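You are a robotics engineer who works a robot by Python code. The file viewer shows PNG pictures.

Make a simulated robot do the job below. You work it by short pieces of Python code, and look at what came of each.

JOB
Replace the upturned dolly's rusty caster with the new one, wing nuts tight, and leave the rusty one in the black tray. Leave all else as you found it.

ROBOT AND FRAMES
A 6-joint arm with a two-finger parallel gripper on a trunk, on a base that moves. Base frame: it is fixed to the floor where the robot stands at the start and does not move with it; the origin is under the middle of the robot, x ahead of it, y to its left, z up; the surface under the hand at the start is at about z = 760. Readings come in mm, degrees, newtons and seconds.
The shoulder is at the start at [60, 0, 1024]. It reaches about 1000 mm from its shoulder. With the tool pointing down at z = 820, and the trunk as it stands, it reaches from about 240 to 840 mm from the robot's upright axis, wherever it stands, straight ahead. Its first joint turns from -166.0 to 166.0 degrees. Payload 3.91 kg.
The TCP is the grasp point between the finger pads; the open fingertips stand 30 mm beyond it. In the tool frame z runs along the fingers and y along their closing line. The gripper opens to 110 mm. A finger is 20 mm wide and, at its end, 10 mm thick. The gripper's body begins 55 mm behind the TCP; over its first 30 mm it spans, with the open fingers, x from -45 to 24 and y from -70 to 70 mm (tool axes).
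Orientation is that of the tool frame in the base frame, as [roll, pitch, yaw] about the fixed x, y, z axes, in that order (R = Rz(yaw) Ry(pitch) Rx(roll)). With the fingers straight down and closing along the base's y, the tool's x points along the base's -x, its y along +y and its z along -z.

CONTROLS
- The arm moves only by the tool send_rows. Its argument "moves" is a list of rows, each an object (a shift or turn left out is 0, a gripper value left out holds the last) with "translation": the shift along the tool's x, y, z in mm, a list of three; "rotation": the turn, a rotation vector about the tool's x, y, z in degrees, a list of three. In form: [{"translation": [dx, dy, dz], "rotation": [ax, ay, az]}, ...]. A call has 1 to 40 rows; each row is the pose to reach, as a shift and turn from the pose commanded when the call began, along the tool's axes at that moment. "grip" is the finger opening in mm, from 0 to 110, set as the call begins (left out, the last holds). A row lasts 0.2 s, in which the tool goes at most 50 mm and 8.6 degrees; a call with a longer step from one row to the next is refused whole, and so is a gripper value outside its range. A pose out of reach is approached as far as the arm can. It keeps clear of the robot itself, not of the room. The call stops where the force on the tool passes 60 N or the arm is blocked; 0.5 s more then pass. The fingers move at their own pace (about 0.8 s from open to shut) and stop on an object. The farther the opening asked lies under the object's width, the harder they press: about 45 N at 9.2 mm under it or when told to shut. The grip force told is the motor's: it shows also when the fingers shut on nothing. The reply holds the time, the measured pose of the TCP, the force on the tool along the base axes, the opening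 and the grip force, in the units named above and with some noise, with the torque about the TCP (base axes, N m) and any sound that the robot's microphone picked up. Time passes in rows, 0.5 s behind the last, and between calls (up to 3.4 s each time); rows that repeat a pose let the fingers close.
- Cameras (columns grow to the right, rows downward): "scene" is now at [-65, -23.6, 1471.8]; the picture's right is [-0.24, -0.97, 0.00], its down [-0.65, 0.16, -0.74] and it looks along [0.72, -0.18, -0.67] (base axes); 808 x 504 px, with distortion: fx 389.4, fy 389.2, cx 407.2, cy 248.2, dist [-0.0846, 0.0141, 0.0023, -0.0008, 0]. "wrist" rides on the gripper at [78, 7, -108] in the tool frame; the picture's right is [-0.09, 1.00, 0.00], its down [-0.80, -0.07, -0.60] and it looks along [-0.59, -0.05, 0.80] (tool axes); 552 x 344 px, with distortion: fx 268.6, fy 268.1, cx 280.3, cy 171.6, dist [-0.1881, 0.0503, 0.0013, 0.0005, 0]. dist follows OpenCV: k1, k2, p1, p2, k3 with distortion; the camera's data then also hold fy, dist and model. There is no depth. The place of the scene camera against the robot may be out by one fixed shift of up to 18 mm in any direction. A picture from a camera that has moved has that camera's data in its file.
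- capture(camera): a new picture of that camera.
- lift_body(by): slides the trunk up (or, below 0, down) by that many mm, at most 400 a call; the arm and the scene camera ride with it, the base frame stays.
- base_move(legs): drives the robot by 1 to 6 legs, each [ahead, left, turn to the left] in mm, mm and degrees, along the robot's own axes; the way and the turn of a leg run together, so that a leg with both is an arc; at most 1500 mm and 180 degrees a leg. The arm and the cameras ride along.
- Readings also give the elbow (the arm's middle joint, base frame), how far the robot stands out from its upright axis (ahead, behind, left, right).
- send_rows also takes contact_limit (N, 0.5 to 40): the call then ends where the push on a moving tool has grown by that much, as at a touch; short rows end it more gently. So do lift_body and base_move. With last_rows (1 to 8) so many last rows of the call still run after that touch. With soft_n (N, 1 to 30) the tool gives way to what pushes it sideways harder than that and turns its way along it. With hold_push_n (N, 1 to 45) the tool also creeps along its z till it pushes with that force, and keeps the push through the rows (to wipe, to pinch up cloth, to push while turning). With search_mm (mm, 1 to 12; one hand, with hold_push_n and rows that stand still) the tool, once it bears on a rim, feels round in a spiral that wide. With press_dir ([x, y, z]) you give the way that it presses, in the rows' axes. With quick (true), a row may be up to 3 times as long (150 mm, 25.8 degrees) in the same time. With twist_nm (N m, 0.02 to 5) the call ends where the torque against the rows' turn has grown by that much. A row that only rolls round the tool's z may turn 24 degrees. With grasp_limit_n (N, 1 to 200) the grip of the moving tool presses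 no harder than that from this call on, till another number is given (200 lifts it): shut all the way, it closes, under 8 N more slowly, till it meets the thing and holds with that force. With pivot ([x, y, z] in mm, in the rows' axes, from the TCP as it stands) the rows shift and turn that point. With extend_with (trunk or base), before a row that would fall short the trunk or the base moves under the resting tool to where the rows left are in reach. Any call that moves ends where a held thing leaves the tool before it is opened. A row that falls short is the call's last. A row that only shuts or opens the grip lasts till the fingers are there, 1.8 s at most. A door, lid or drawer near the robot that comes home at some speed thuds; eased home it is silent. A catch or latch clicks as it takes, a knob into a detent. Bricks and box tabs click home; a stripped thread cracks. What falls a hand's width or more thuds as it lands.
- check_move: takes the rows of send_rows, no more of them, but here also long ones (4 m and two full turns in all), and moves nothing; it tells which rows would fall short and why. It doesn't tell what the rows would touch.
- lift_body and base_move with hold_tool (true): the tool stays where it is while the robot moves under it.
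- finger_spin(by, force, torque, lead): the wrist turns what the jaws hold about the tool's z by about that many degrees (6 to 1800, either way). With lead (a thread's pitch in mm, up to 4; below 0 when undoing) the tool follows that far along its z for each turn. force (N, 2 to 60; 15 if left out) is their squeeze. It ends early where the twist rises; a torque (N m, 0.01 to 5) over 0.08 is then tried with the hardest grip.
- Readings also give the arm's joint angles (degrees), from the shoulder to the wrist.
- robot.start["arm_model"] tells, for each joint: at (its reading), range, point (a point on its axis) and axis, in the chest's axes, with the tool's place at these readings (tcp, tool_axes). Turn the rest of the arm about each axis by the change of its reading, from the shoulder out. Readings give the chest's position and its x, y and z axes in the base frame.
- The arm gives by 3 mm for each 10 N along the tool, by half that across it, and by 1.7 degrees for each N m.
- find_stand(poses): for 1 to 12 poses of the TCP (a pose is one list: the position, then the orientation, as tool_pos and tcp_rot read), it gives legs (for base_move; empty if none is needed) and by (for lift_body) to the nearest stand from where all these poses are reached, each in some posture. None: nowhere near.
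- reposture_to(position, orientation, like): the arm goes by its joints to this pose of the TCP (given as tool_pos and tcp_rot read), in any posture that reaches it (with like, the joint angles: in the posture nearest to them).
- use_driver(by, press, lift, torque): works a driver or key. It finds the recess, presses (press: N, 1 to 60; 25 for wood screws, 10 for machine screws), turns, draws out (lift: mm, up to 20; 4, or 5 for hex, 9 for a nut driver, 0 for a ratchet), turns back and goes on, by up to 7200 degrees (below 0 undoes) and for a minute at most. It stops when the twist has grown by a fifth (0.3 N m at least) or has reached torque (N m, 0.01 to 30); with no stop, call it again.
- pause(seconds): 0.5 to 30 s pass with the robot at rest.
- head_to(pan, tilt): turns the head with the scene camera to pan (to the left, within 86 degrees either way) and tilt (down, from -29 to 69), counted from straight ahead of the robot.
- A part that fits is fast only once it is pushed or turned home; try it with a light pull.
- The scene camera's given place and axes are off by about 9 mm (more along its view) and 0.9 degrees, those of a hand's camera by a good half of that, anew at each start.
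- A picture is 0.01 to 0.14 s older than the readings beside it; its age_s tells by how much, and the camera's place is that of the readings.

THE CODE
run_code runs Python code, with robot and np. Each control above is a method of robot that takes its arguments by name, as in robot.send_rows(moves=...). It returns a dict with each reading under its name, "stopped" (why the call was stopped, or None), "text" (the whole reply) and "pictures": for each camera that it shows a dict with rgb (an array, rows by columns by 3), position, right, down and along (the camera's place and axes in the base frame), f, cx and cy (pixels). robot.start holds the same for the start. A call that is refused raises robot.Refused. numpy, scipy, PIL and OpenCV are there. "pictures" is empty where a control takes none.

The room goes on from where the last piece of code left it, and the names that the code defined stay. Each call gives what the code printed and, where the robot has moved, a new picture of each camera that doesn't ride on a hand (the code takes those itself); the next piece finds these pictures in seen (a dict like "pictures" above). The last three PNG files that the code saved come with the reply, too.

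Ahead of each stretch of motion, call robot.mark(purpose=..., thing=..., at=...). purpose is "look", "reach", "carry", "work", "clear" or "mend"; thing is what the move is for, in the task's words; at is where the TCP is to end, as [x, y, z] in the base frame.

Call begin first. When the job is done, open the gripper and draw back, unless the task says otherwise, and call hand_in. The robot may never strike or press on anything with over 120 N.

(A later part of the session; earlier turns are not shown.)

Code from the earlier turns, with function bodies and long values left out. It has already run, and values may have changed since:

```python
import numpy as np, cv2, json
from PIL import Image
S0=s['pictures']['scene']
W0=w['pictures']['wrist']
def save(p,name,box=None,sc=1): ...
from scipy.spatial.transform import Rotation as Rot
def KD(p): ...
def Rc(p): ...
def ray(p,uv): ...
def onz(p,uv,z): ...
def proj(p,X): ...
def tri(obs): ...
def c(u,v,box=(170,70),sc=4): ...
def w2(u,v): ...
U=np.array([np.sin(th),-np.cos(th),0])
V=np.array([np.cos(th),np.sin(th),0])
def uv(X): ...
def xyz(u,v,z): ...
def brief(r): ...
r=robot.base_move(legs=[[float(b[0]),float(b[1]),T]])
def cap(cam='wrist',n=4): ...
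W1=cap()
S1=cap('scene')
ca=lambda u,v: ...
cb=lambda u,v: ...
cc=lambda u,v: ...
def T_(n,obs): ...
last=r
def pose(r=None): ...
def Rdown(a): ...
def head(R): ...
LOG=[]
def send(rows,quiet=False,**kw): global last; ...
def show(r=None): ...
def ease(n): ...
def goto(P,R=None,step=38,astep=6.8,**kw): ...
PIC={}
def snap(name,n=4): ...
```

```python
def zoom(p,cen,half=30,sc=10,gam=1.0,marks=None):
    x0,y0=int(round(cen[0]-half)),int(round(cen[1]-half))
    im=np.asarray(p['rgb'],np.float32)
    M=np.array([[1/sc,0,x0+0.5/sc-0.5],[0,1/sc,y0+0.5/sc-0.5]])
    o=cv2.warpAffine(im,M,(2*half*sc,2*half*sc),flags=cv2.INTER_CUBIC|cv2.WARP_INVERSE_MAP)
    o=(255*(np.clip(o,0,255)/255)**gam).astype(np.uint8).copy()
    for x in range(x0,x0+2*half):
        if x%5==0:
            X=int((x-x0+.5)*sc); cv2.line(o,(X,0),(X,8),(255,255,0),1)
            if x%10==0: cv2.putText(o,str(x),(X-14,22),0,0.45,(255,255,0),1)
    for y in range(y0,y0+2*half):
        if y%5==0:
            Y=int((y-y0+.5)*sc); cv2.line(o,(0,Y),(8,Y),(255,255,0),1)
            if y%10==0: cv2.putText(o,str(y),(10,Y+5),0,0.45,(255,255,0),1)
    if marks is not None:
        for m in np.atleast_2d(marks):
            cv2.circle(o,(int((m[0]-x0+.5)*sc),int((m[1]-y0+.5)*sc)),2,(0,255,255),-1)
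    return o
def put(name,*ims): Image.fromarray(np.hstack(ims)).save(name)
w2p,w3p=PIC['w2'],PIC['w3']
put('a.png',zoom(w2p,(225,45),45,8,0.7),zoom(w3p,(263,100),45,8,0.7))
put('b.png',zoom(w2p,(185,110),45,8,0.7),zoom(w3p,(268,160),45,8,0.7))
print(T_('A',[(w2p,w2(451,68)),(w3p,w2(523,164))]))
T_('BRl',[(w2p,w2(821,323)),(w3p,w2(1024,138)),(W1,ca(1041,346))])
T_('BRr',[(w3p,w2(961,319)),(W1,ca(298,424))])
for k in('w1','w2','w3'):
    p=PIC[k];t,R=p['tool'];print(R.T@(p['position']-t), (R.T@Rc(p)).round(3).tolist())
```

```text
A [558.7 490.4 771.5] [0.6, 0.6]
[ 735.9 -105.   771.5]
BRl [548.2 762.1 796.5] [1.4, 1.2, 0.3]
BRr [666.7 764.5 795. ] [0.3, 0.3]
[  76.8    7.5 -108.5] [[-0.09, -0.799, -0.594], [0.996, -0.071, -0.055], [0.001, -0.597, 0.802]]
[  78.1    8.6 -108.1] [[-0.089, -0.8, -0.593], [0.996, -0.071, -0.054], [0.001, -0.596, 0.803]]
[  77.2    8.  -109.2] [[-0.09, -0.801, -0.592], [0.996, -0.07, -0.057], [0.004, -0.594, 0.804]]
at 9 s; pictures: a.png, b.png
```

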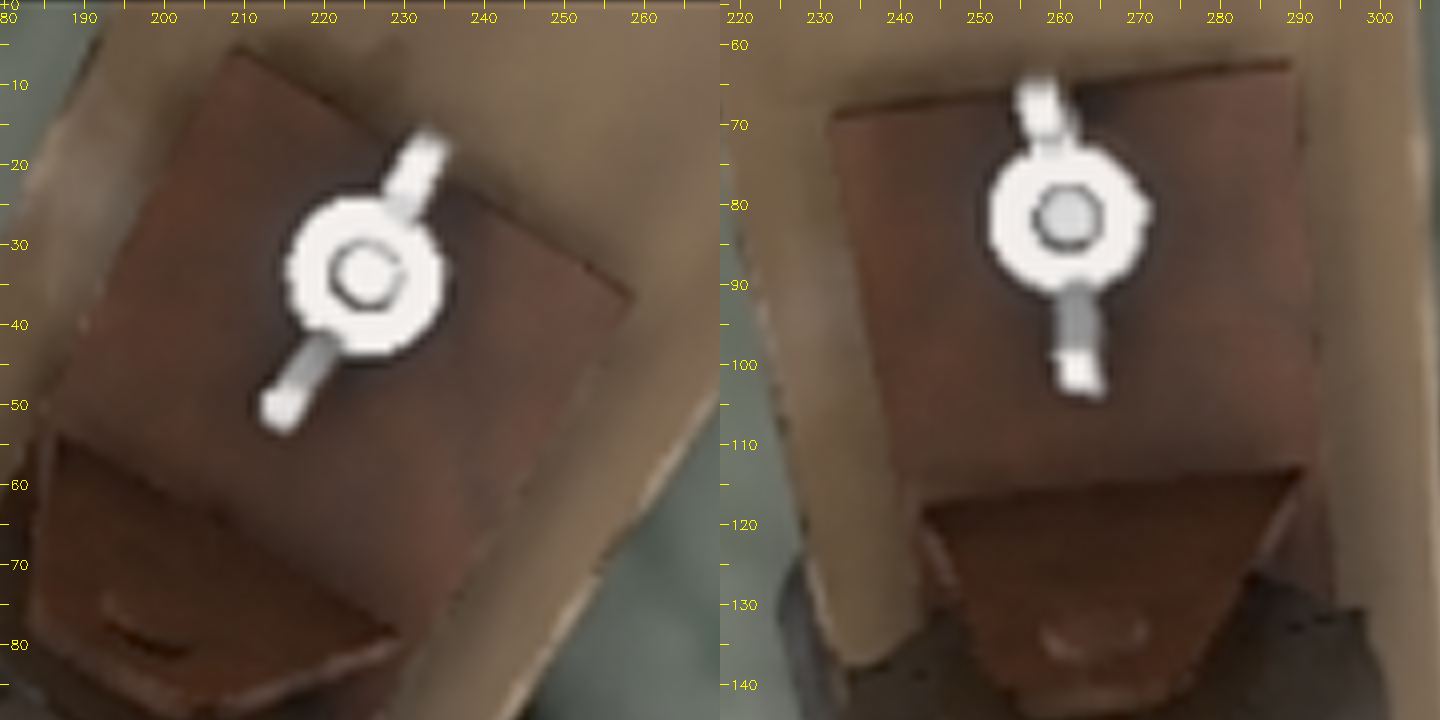

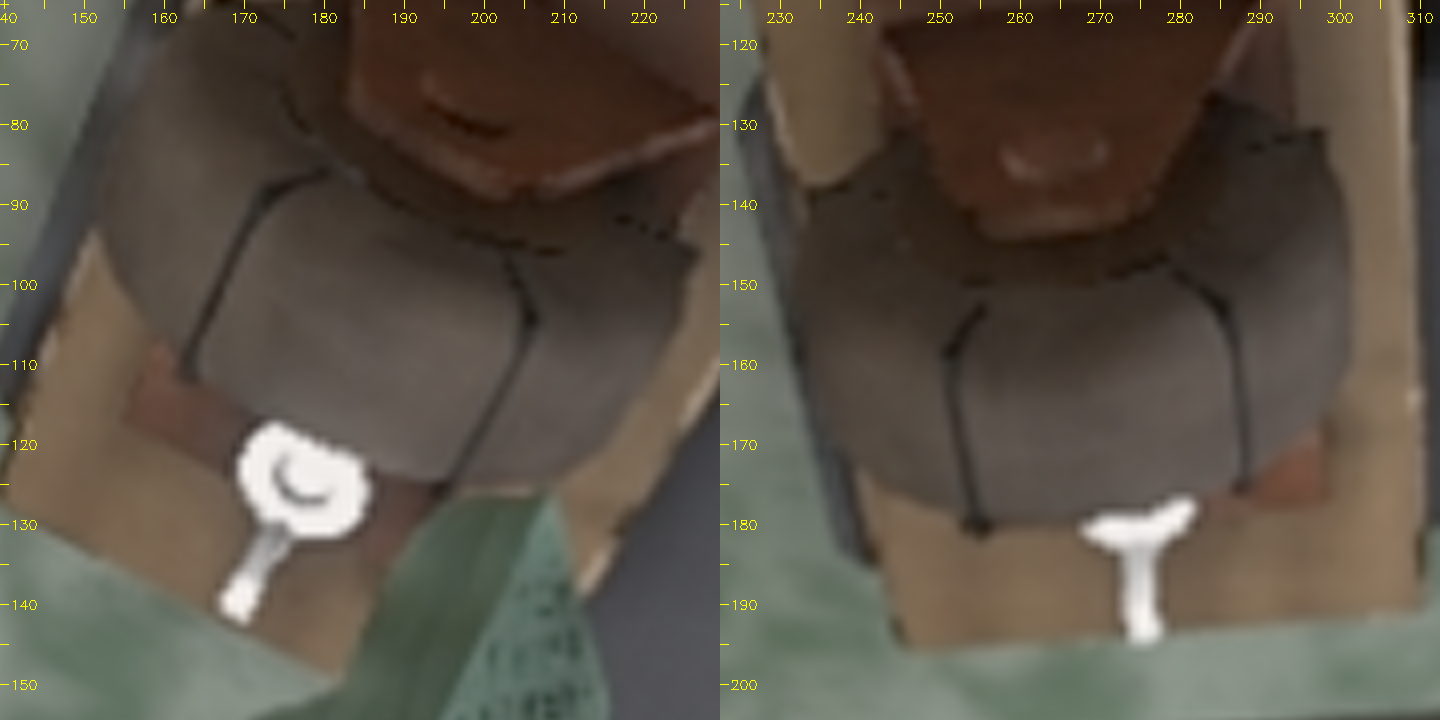

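```python
for z in(790,800,810): print(uv(onz(w3p,(261,81.7),z)),uv(onz(w2p,(225.2,33.8),z)),uv(onz(w2p,(177.6,124.3),z)))
goto(xyz(549,492,880),Rdown(-180),grip=34)
w4p=snap('w4');save(w4p,'a.png',None,2)
print(T_('A',[(w2p,(225.2,33.8)),(w3p,(261,81.7))]))
put('b.png',zoom(w4p,(270,115),60,8,0.7))
```

```text
[552.7 491.4 790. ] [554.8 492.4 790. ] [676.3 493.7 790. ]
[549.6 492.4 800. ] [552.6 493.2 800. ] [669.9 494.4 800. ]
[546.6 493.4 810. ] [550.3 494.  810. ] [663.4 495.2 810. ]
t 9.8 stop None uvz [549.2 491.3 882.8] hd 180.0 lean [ 0.1 -0.4] F [-0.9  0.2  0.3] T [-0.02, -0.01, -0.03] op 34.0 gf 0.0 j7 141.1 {"joints allow a turn about the tool's z of": [30.0, -310.0]}
A [558.9 490.2 770.6] [0.7, 0.7]
[ 735.9 -105.4  770.6]
at 10 s; pictures: scene, a.png, b.png
```

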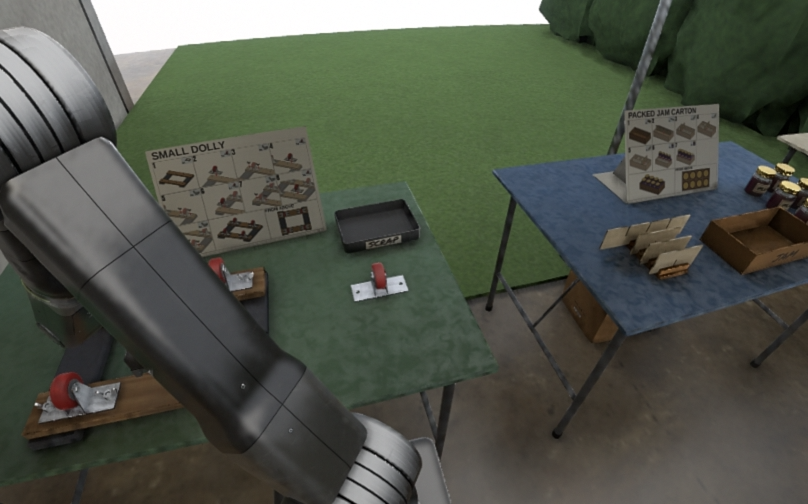

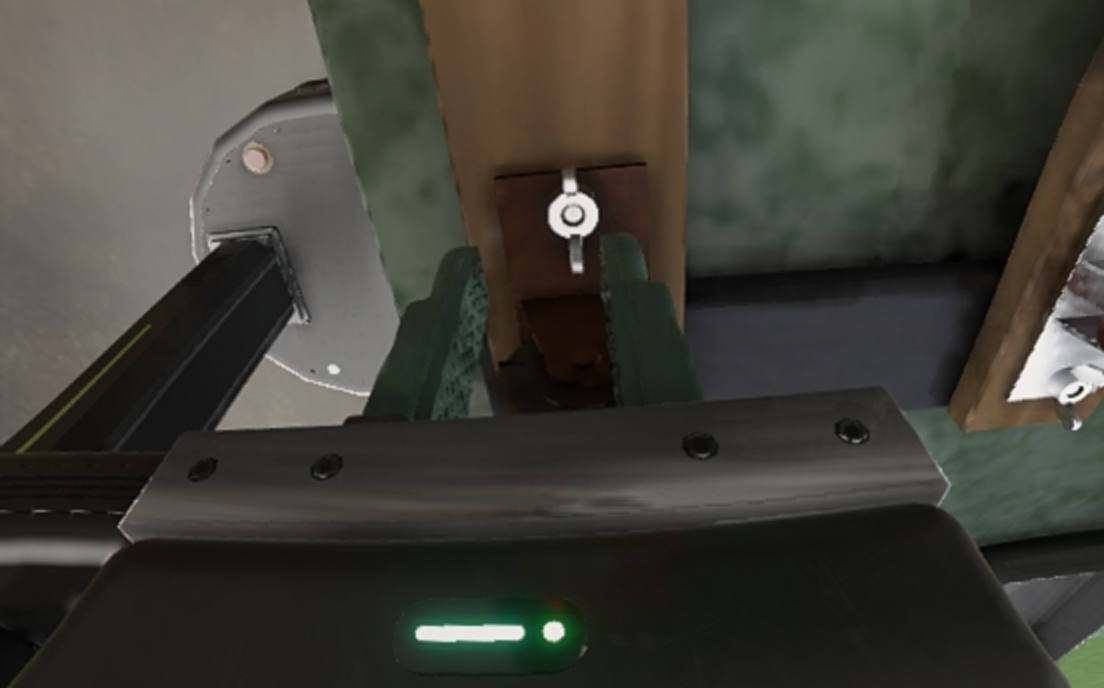

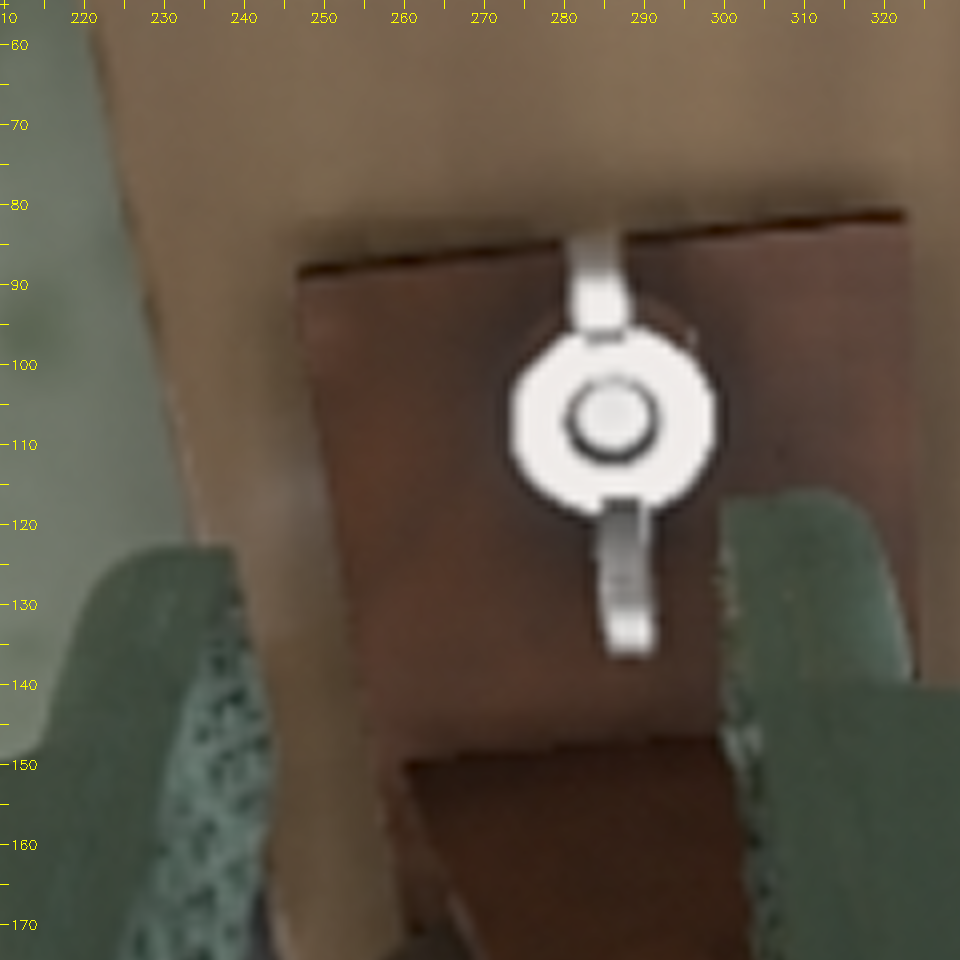

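```python
q=cap()
print(uv(w4p['position']),uv(q['position']),w4p['along'].round(4).tolist(),q['along'].round(4).tolist(),np.abs(q['rgb']-w4p['rgb']).mean())
rr=robot.capture(camera='wrist');print({k:v for k,v in rr.items() if k!='pictures'})
T_('A',[(w3p,(261,81.7)),(w4p,(286.1,106.8))])
T_('c1',[(w3p,(231.3,69)),(w4p,(246.7,89))])
T_('c2',[(w3p,(289.5,62.8)),(w4p,(323.3,82))])
t,R=w4p['tool']
for y in(-17,17):
    print(proj(w4p,[t+R@np.array([x,y,30]) for x in(10,0,-10)]))
print(proj(w4p,[t+R@np.array([0,0,z]) for z in(30,60,85)]))
put('b.png',zoom(q,(270,115),60,8,0.7))
```

```text
[470.1 498.6 988.8] [470.1 498.6 988.8] [0.3404, -0.4896, -0.8028] [0.3404, -0.4896, -0.8028] 0.8428130441804291
{'stopped': None, 'text': 'taken', 'taken': ''}
A [546.8 493.7 807.7] [0.7, 0.7]
c1 [534.8 465.4 795.8] [0.7, 0.7]
c2 [533.1 521.8 799.7] [0.7, 0.7]
[[250.3 129.3]
 [252.8 144.3]
 [255.2 158.4]]
[[310.2 124.6]
 [310.6 140. ]
 [311.  154.3]]
[[281.6 142.1]
 [281.5 119.9]
 [281.4 105.7]]
at 10 s; pictures: b.png
```

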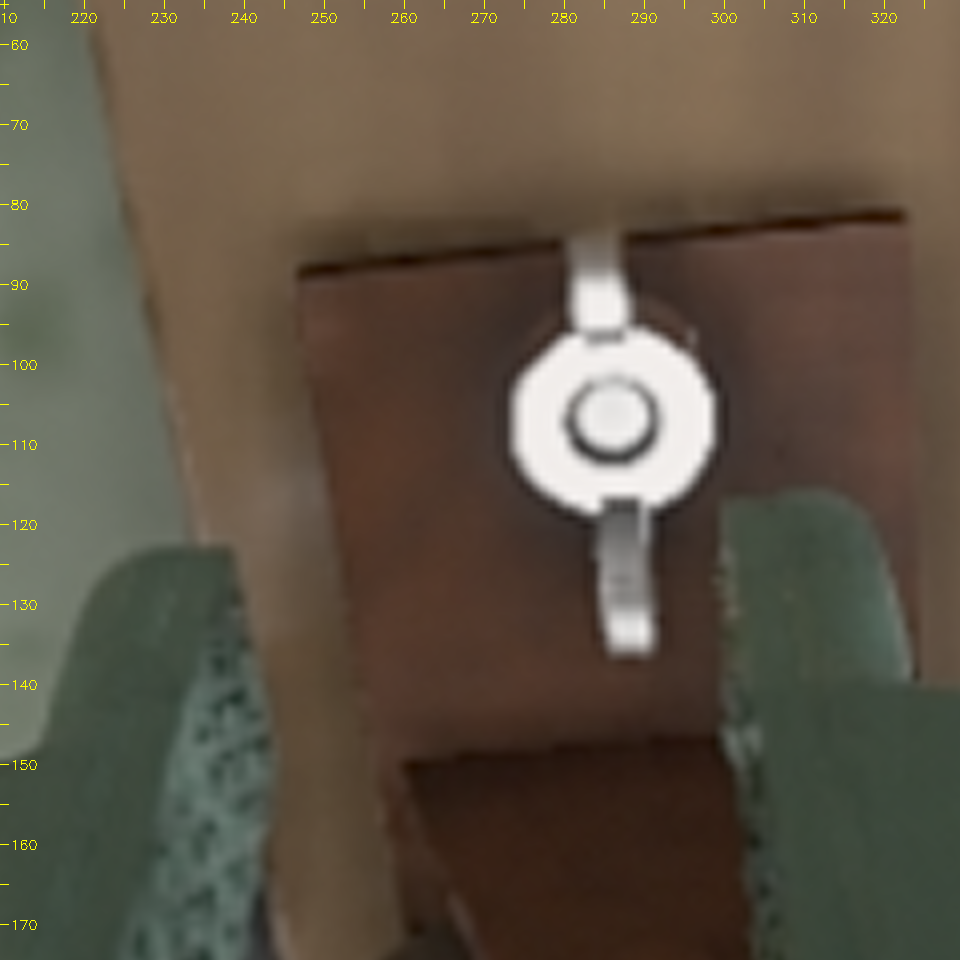

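```python
np.set_printoptions(precision=2,suppress=True)
az=np.arctan2(7,78); tl=np.radians(36.55)
RM=np.stack([[-np.sin(az),np.cos(az),0],[-np.cos(az)*np.cos(tl),-np.sin(az)*np.cos(tl),-np.sin(tl)],[-np.cos(az)*np.sin(tl),-np.sin(az)*np.sin(tl),np.cos(tl)]],1); TM=np.array([78,7,-108.])
def ptool(p):
    u_,_,v_=np.linalg.svd(Rc(p)); R=u_@v_@RM.T; return p['position']-R@TM,R
def ps(t,R): return f"{uv(t)} hd {head(R):.2f} lean {np.degrees(uv(R[:,2])[:2])}"
print('w0',ps(*ptool(W0)),'|',ps(*pose(robot.start)))
ct,cR=ptool(W1)
print('w1',ps(ct,cR),'|',ps(*pose(r)))
prev=r
for (P,a),rd,k in zip([((556,560,965),-140),((548,510,950),-180),((549,492,880),-180)],LOG,('w2','w3','w4')):
    p0,R0=pose(prev); ct=ct+cR@R0.T@(xyz(*P)-p0); cR=cR@R0.T@Rdown(a); prev=rd
    print(k,'cmd',ps(ct,cR),'\n   pic',ps(*ptool(PIC[k])),'\n   rd ',ps(*pose(rd)))
print(robot.check_move(moves=[{'translation':[0,0,10]}]))
```

```text
w0 [144.95 580.22 968.14] hd -130.52 lean [-0.05 -0.12] | [145.43 580.11 968.7 ] hd -130.60 lean [ 0.15 -0.13]
w1 [584.84 657.24 968.99] hd -91.24 lean [ 0.18 -0.1 ] | [585.05 655.85 968.3 ] hd -91.20 lean [ 0.1 -0.2]
w2 cmd [555.74 561.42 965.48] hd -140.04 lean [0.09 0.1 ] 
   pic [555.81 559.66 966.39] hd -140.07 lean [-0.08  0.11] 
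   rd  [556.86 558.58 966.3 ] hd -140.10 lean [-0.13  0.15]
w3 cmd [546.99 512.82 949.19] hd -179.94 lean [ 0.22 -0.05] 
   pic [547.9  511.31 949.89] hd -179.95 lean [-0.01  0.06] 
   rd  [547.27 510.82 948.8 ] hd -179.90 lean [0.1 0.3]
w4 cmd [548.85 493.57 880.51] hd 179.96 lean [ 0.12 -0.35] 
   pic [548.15 490.65 880.87] hd -179.96 lean [ 0.01 -0.52] 
   rd  [549.2  491.25 882.8 ] hd 180.00 lean [ 0.1 -0.4]
{'stopped': None, 'text': 'every row is in reach', 'every row is in reach': '', 'pictures': {}}
at 10 s; pictures: scene
```

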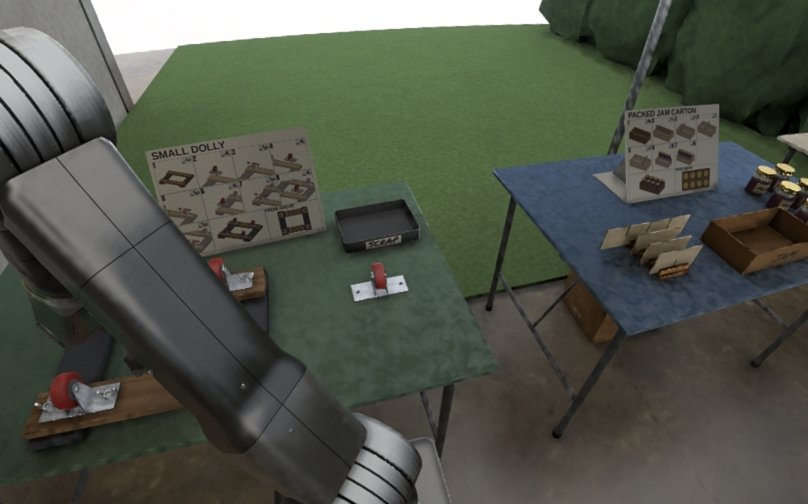

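```python
put('a.png',zoom(W1,(165,165),50,7,0.55),zoom(W1,(390,150),50,7,0.55))
put('b.png',zoom(w3p,(190,165),50,7,0.55),zoom(w3p,(360,155),50,7,0.55))
put('c.png',zoom(w4p,(220,165),50,7,0.55),zoom(w4p,(320,160),50,7,0.55))
```

```text
at 10 s; pictures: a.png, b.png, c.png
```

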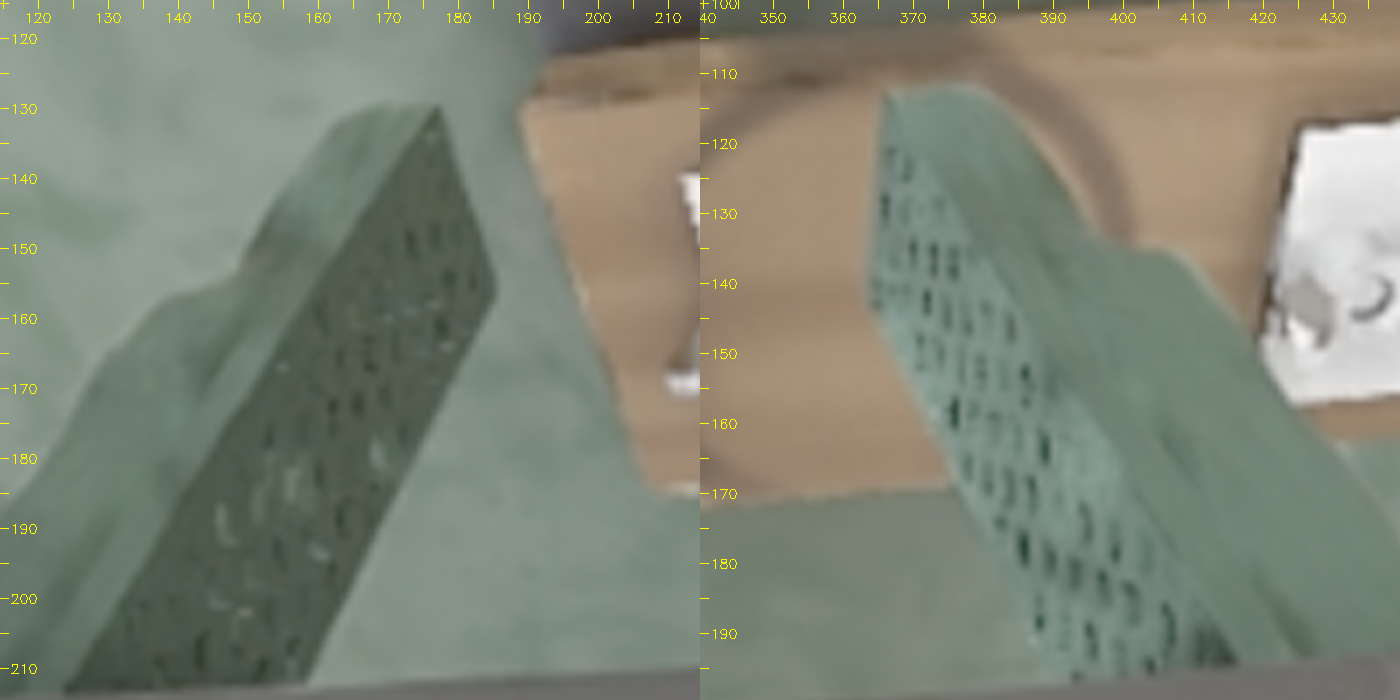

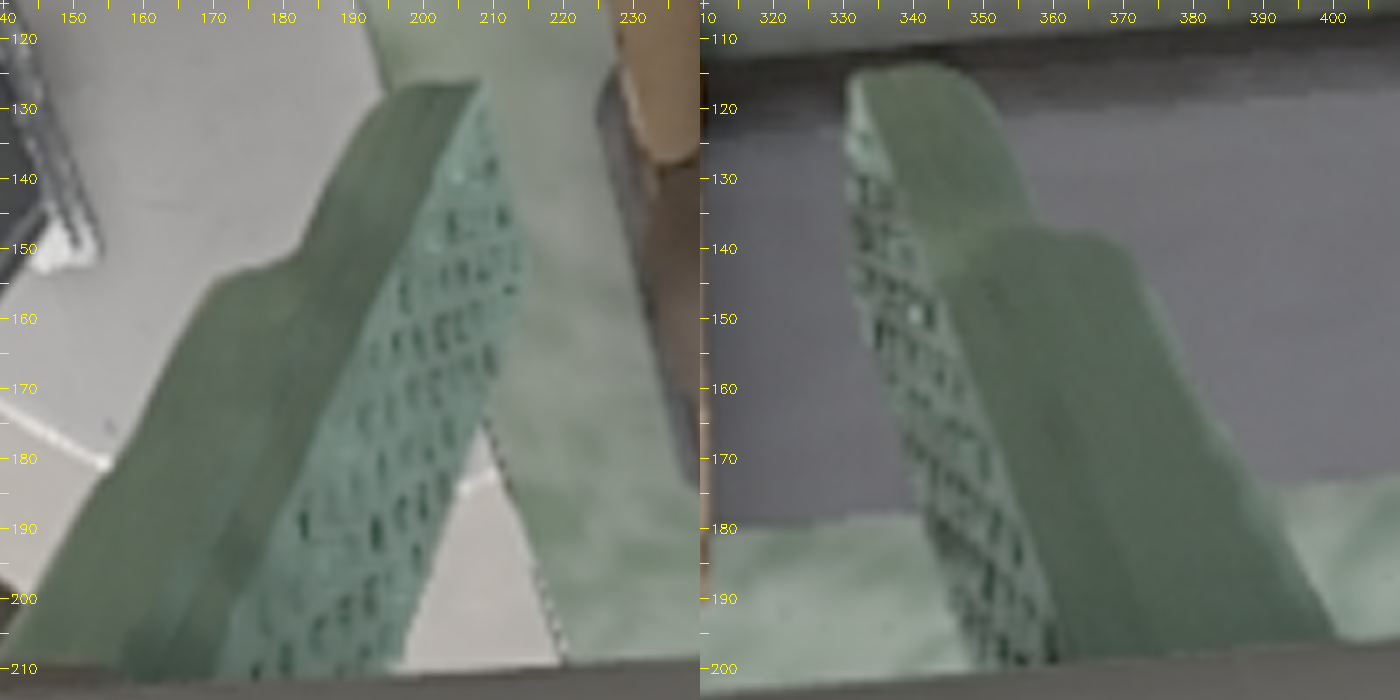

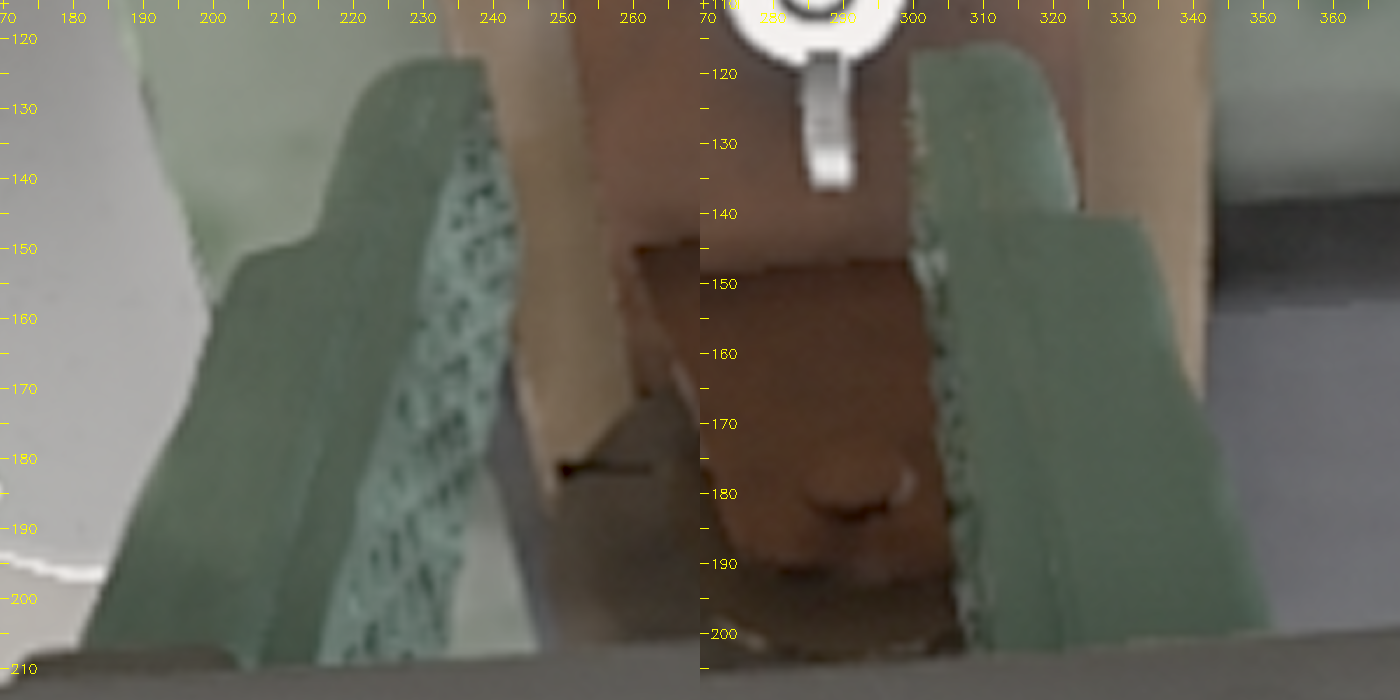

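```python
from scipy.optimize import least_squares
KW,DW=KD(W1)
FING=[((10,-55,30),(177.2,129.4)),((-10,-55,30),(185.7,156.3)),((10,55,30),(366.0,112.6)),((-10,55,30),(363.4,143.3)),
((10,-35.1,30),(208.3,126)),((10,35.1,30),(330.7,115)),((-10,35.1,30),(330.4,145.5)),
((10,-17,30),(238.6,123)),((-10,-17,30),(244.3,152.5)),((10,17,30),(299.6,116.8)),((-10,17,30),(300.4,147.5))]
EDGE=[((10,-55),(123.8,212.8)),((-10,-55),(158.3,211.5)),((10,55),(416.8,194)),((-10,55),(390,196.5)),((-10,-35.1),(196.3,210)),((-10,35.1),(348.5,199.5))]
def mount(m): return TM+m[:3], RM@Rot.from_rotvec(m[3:6],degrees=True).as_matrix()
def pt(m,X):
    t,R=mount(m); cc_=(np.atleast_2d(np.array(X,float))-t)@R
    return cv2.projectPoints(cc_,np.zeros(3),np.zeros(3),KW,DW)[0][:,0]
OBS={'A':{'w2':(225.2,33.8),'w3':(261,81.7),'w4':(286.1,106.8)},
'c1':{'w2':(208.5,5.3),'w3':(231.3,69),'w4':(246.7,89)},
'c2':{'w2':(258.5,37),'w3':(289.5,62.8),'w4':(323.3,82)},
'f1':{'w2':(186.7,53.8),'w3':(243,118),'w4':(260,149.6)},
'BRl':{'w2':w2(821,323),'w3':w2(1024,138),'w1':ca(1041,346)},
'BRr':{'w3':w2(961,319),'w1':ca(298,424),'w4':w2(1080,385)},
'p1':{'w1':ca(1116,136),'w2':w2(802,279),'w3':w2(968,111)},
'p2':{'w1':ca(181,242),'w3':w2(908,330),'w4':w2(1008,400)},
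'p3':{'w1':ca(1119,454),'w3':w2(1067,108)},
'p4':{'w1':w2(852,236),'w2':w2(948,126)},
'p5':{'w1':w2(849,315),'w2':w2(996,185)},
'BL':{'w1':w2(871,284),'w2':w2(1004,146)},
'btn':{'w2':w2(128,135),'w4':w2(333,370)},
}
del OBS['btn']
def ba(OBS,usef=True,pr=True,sp=0.3,sa=0.05):
    names=list(OBS); keys=sorted({k for n in names for k in OBS[n]}); TP={k:ptool(PIC[k]) for k in keys}
    X0=np.array([tri([(PIC[k],v) for k,v in OBS[n].items()])[0] for n in names])
    def res(x,ret=False):
        m=x[:6]; D=x[6:6+6*len(keys)].reshape(-1,6); X=x[6+6*len(keys):].reshape(-1,3); o=[m[:3]/3.5,m[3:]/0.45,D[:,:3].ravel()/sp,D[:,3:].ravel()/sa]; e={}
        if usef:
            e['f']=(pt(m,[f[0] for f in FING])-[f[1] for f in FING]).ravel(); o.append(e['f']/0.6); ee=[]
            for (xx,yy),q in EDGE:
                a_,b_=pt(m,[(xx,yy,-25),(xx,yy,-35)]); d=(b_-a_)/np.linalg.norm(b_-a_); ee.append(d[0]*(q[1]-a_[1])-d[1]*(q[0]-a_[0]))
            e['e']=np.array(ee); o.append(e['e']/1.0)
        PP={k:(TP[k][0]+D[i,:3],TP[k][1]@Rot.from_rotvec(D[i,3:],degrees=True).as_matrix()) for i,k in enumerate(keys)}
        for n,Xi in zip(names,X):
            e[n]=np.concatenate([pt(m,PP[k][1].T@(Xi-PP[k][0]))[0]-v for k,v in OBS[n].items()]); o.append(e[n]/0.5)
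        return e if ret else np.concatenate(o)
    s=least_squares(res,np.r_[np.zeros(6+6*len(keys)),X0.ravel()],loss='soft_l1',f_scale=2)
    X=s.x[6+6*len(keys):].reshape(-1,3); e=res(s.x,True); sd=np.sqrt(np.diag(np.linalg.inv(s.jac.T@s.jac)))
    if pr:
        print('mount',s.x[:6],'sd',sd[:6])
        if usef: print(e['f'],e['e'])
        for i,n in enumerate(names): print(n,uv(X[i]),'sdz %.1f'%sd[6+6*len(keys)+3*i+2],'res %.2f'%np.abs(e[n]).max())
    return s.x[:6],dict(zip(names,X))
MT,PT=ba(OBS)
def fix(p):
    t,R=ptool(p); tm,Rm=mount(MT); q=dict(p); q['position']=t+R@tm; C=R@Rm; q['right'],q['down'],q['along']=C.T; return q
```

```text
mount [-4.41  4.63 -0.89  0.66  0.18  0.22] sd [0.43 0.53 0.38 0.15 0.19 0.12]
[-0.76 -0.14  0.03  1.18 -0.29  0.05 -0.27 -0.21  0.23 -0.3   0.3  -0.09
  0.25 -0.08  0.56 -0.41  0.52 -0.26 -0.68  0.52  0.29  0.19] [-1.04  0.58  0.71 -0.14  0.59 -1.14]
A [547.14 499.78 812.34] sdz 3.5 res 0.10
c1 [534.71 472.52 802.57] sdz 4.5 res 0.18
c2 [534.42 527.46 802.15] sdz 3.7 res 0.27
f1 [587.01 475.29 801.39] sdz 3.4 res 0.03
BRl [543.62 751.82 814.56] sdz 2.4 res 0.32
BRr [654.03 754.71 812.3 ] sdz 2.6 res 1.52
p1 [531.58 722.22 807.31] sdz 2.3 res 0.91
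p2 [668.02 726.45 802.43] sdz 2.2 res 0.16
p3 [531.57 777.58 806.3 ] sdz 2.6 res 0.11
p4 [415.77 722.87 804.05] sdz 2.8 res 0.27
p5 [418.27 765.06 819.56] sdz 3.5 res 1.67
BL [403.28 750.36 814.99] sdz 2.8 res 0.44
at 10 s; pictures: none, as the robot has not moved
```

```python
def cur(): return ptool(robot.capture(camera='wrist')['pictures']['wrist'])
def onu(p,q,u):
    o,d=ray(p,q); return o+d*(u-o@U)/(d@U)
def onv(p,q,v):
    o,d=ray(p,q); return o+d*(v-o@V)/(d@V)
print('axle',uv(onu(fix(w3p),(264.5,134),585)),'wheel top',uv(onu(fix(w3p),(270,179),612)))
print('B',uv(onz(fix(w2p),(177.6,124.3),812.5)))
def goto(P,R=None,step=38,astep=6.8,**kw):
    p0,R0=cur(); R=R0 if R is None else R
    d=R0.T@(np.array(P)-p0); rv=Rot.from_matrix(R0.T@R).as_rotvec(degrees=True)
    n=int(max(1,np.ceil(np.linalg.norm(d)/step),np.ceil(np.linalg.norm(rv)/astep)))
    r_=send([(d*s,rv*s) for s in ease(n)],**kw); print('   now',ps(*cur())); return r_
robot.mark(purpose='reach',thing='left wing nut',at=xyz(547,499.8,835).tolist())
goto(xyz(547.1,499.8,842),Rdown(180),step=15,grip=28)
w5p=snap('w5');save(w5p,'a.png',None,2)
put('b.png',zoom(w5p,(270,135),60,8,0.7,marks=proj(fix(w5p),[PT[k] for k in('A','c1','c2','f1')])))
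```

```text
axle [585.   499.9  846.22] wheel top [612.   502.62 877.41]
B [658.21 500.91 812.5 ]
t 10.8 stop None uvz [547.95 501.94 841.1 ] hd 179.9 lean [-0. -0.] F [-0.15  0.13  0.2 ] T [-0.03, 0.02, 0.02] op 28.2 gf 0.1 j7 140.5 {"joints allow a turn about the tool's z of": [30.0, -310.0]}
   now [548.18 500.88 840.52] hd 179.93 lean [-0.14 -0.1 ]
at 11 s; pictures: scene, a.png, b.png
```

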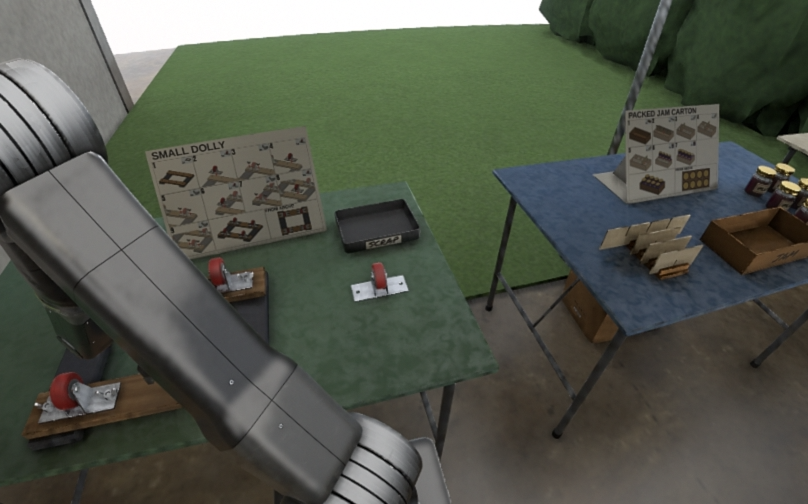

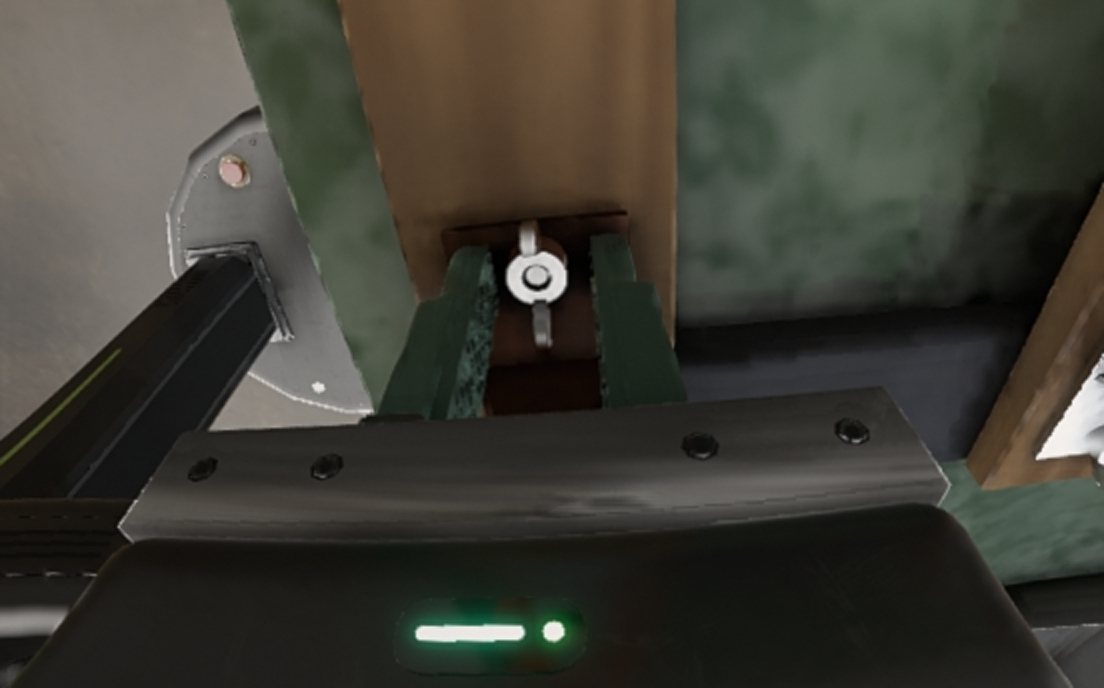

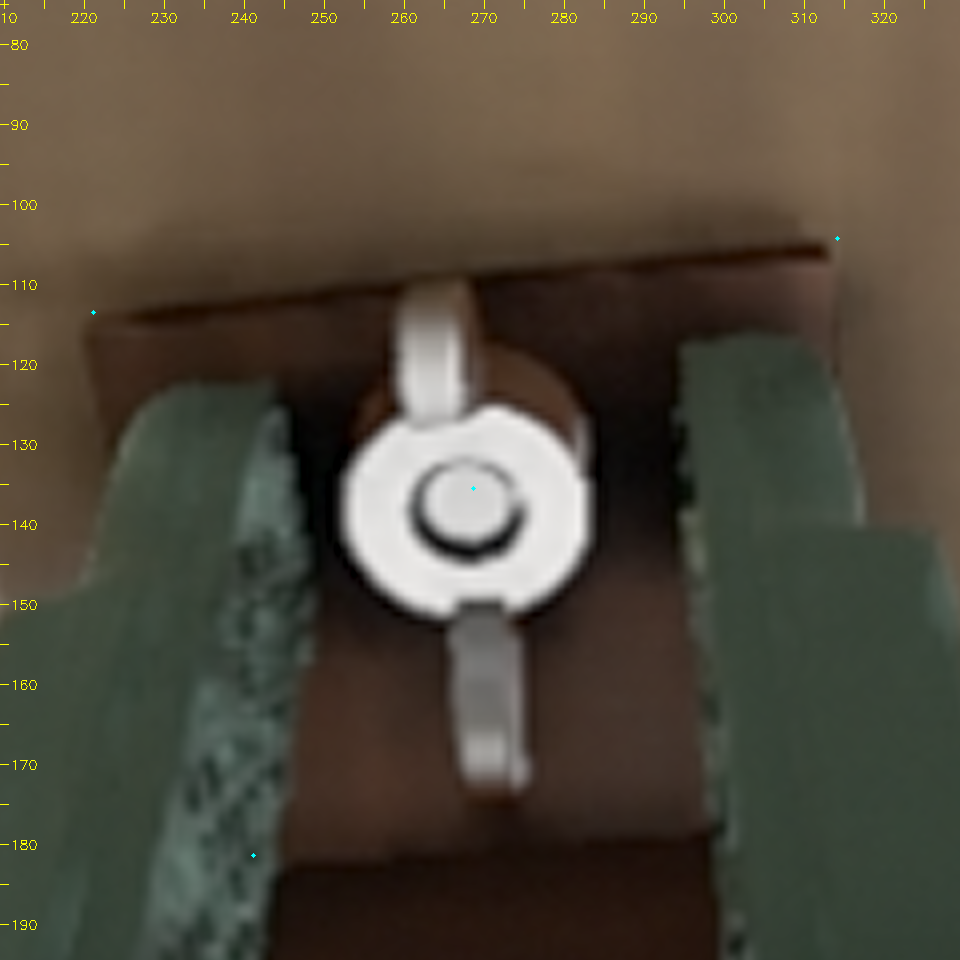

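```python
OBS['A']['w5']=(267.8,138.4);OBS['c1']['w5']=(220,115.8);OBS['c2']['w5']=(313.8,106.8);OBS['f1']['w5']=(241,183.3)
del OBS['f1']['w5'],OBS['p5']
MT,PT=ba(OBS,sp=0.5,sa=0.1)
send([((0.4,-0.7,z),(0,0,0)) for z in np.arange(2,14.1,1.0)],contact_limit=2.5)
print(last['text'])
w6p=snap('w6');print(ps(*cur()))
put('b.png',zoom(w6p,(270,140),60,8,0.7,marks=pt(MT,[(0,0,30),(0,0,20),(8.7,0,30),(0,8.7,30),(0,-8.7,30)])))
```

```text
mount [-4.17  4.8  -0.76  0.56  0.13  0.19] sd [0.44 0.58 0.43 0.17 0.21 0.12]
[-0.73 -0.17  0.07  1.11 -0.27  0.09 -0.26 -0.18  0.24 -0.31  0.31 -0.06
  0.25 -0.07  0.55 -0.41  0.53 -0.3  -0.69  0.54  0.28  0.19] [-0.96  0.6   0.32 -0.33  0.56 -1.31]
A [546.21 499.86 816.47] sdz 2.5 res 0.19
c1 [534.09 472.99 806.4 ] sdz 2.9 res 0.24
c2 [533.84 527.07 806.07] sdz 2.9 res 0.35
f1 [586.19 475.54 803.99] sdz 3.4 res 0.07
BRl [543.8  752.57 813.49] sdz 2.7 res 0.15
BRr [654.51 755.07 812.05] sdz 2.7 res 0.98
p1 [531.7  722.8  806.28] sdz 2.6 res 0.81
p2 [668.33 726.4  802.68] sdz 2.5 res 0.43
p3 [531.61 778.63 805.09] sdz 3.0 res 0.17
p4 [415.85 723.06 803.29] sdz 3.2 res 0.01
BL [403.38 750.51 814.32] sdz 3.2 res 0.16
t 12.2 stop stopped in row 4: the force on the tool changed by as much as was asked; the commanded pose now lies on the row's line, as far along as the tool got uvz [548.73 498.38 838.5 ] hd 179.9 lean [-0. -0.] F [1.25 0.38 0.3 ] T [0.0, 0.0, -0.02] op 28.2 gf 0.0 j7 140.7 {"joints allow a turn about the tool's z of": [30.0, -310.0], 'stopped in row 4': "the force on the tool changed by as much as was asked; the commanded pose now lies on the row's line, as far along as the tool got"}
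t: 12.2
tool_pos: [735.5, -92.3, 838.5]
tcp_rot: [-180.0, 0.0, 130.5]
ft_force: [1.1, -0.7, 0.3]
torque: [0.0, 0.0, -0.02]
opening: 28.2
grip_force: 0.0
joint angles: [-52.0, 44.3, 0.0, 100.3, 0.0, 35.4, 140.7]
elbow: [673.2, -261.2, 1368.3]
joints allow a turn about the tool's z of: [30.0, -310.0]
trunk travel left (down, up): [-439.0, 101.0]
robot x, y, heading: [636.2, -562.9, 38.9]
stands out: [435.0, 280.0, 405.0, 280.0]
chest position: [632.8, -561.7, 1024.7]
chest axes: [[0.7744, 0.6327, -0.0006], [-0.6327, 0.7744, -0.0012], [-0.0003, 0.0014, 1.0]]
head pan, tilt: [-13.6, 42.0]
stopped in row 4: the force on the tool changed by as much as was asked; the commanded pose now lies on the row's line, as far along as the tool got
[548.7  499.09 839.65] hd 179.90 lean [-0.05 -0.11]
at 12 s; pictures: scene, b.png
```

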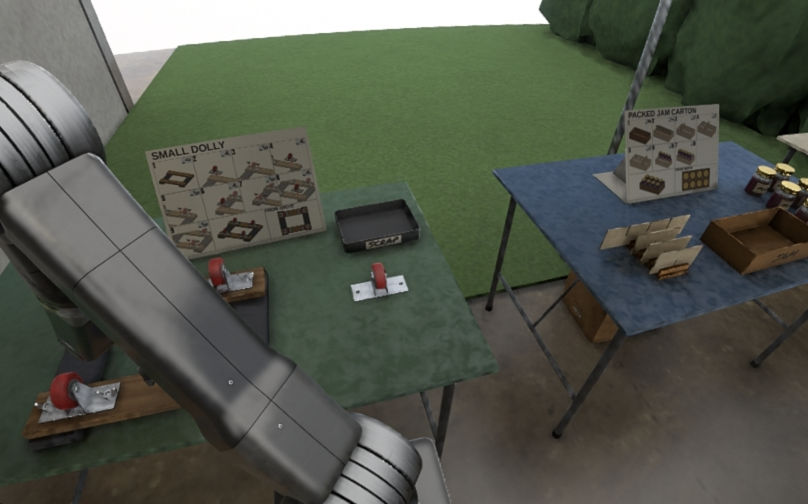

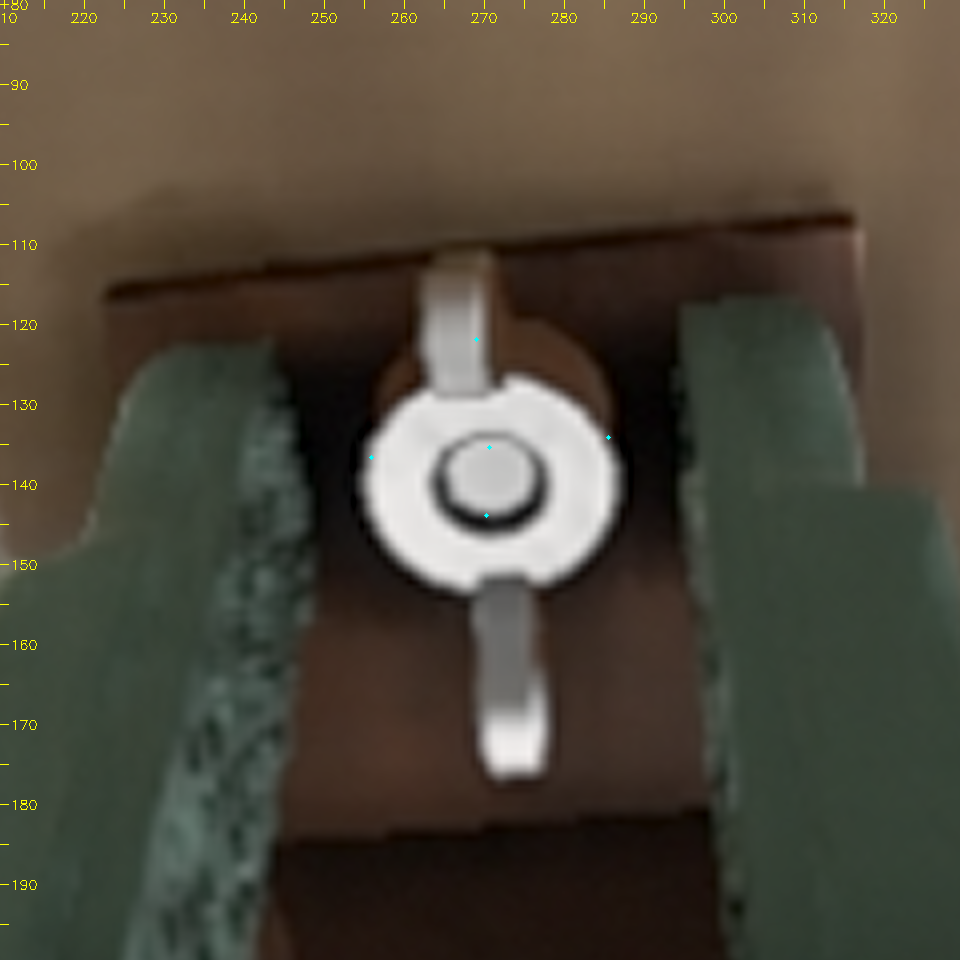

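```python
send([((0,0,z),(0,0,0)) for z in np.arange(1,8.1,1.0)],contact_limit=5)
w7p=snap('w7');print(ps(*cur()))
put('b.png',zoom(w7p,(270,140),60,8,0.7,marks=pt(MT,[(0,0,30),(0,0,20),(8.7,0,30),(0,8.7,30),(0,-8.7,30)])))
```

```text
t 13.6 stop stopped in row 4: the force on the tool changed by as much as was asked; the commanded pose now lies on the row's line, as far along as the tool got uvz [549.06 498.62 838.7 ] hd 179.9 lean [-0. -0.] F [0.47 0.39 0.2 ] T [-0.04, -0.01, -0.03] op 28.2 gf 0.1 j7 140.6 {"joints allow a turn about the tool's z of": [30.0, -310.0], 'stopped in row 4': "the force on the tool changed by as much as was asked; the commanded pose now lies on the row's line, as far along as the tool got"}
[548.94 499.32 839.94] hd 179.89 lean [-0.06 -0.13]
at 14 s; pictures: scene, b.png
```

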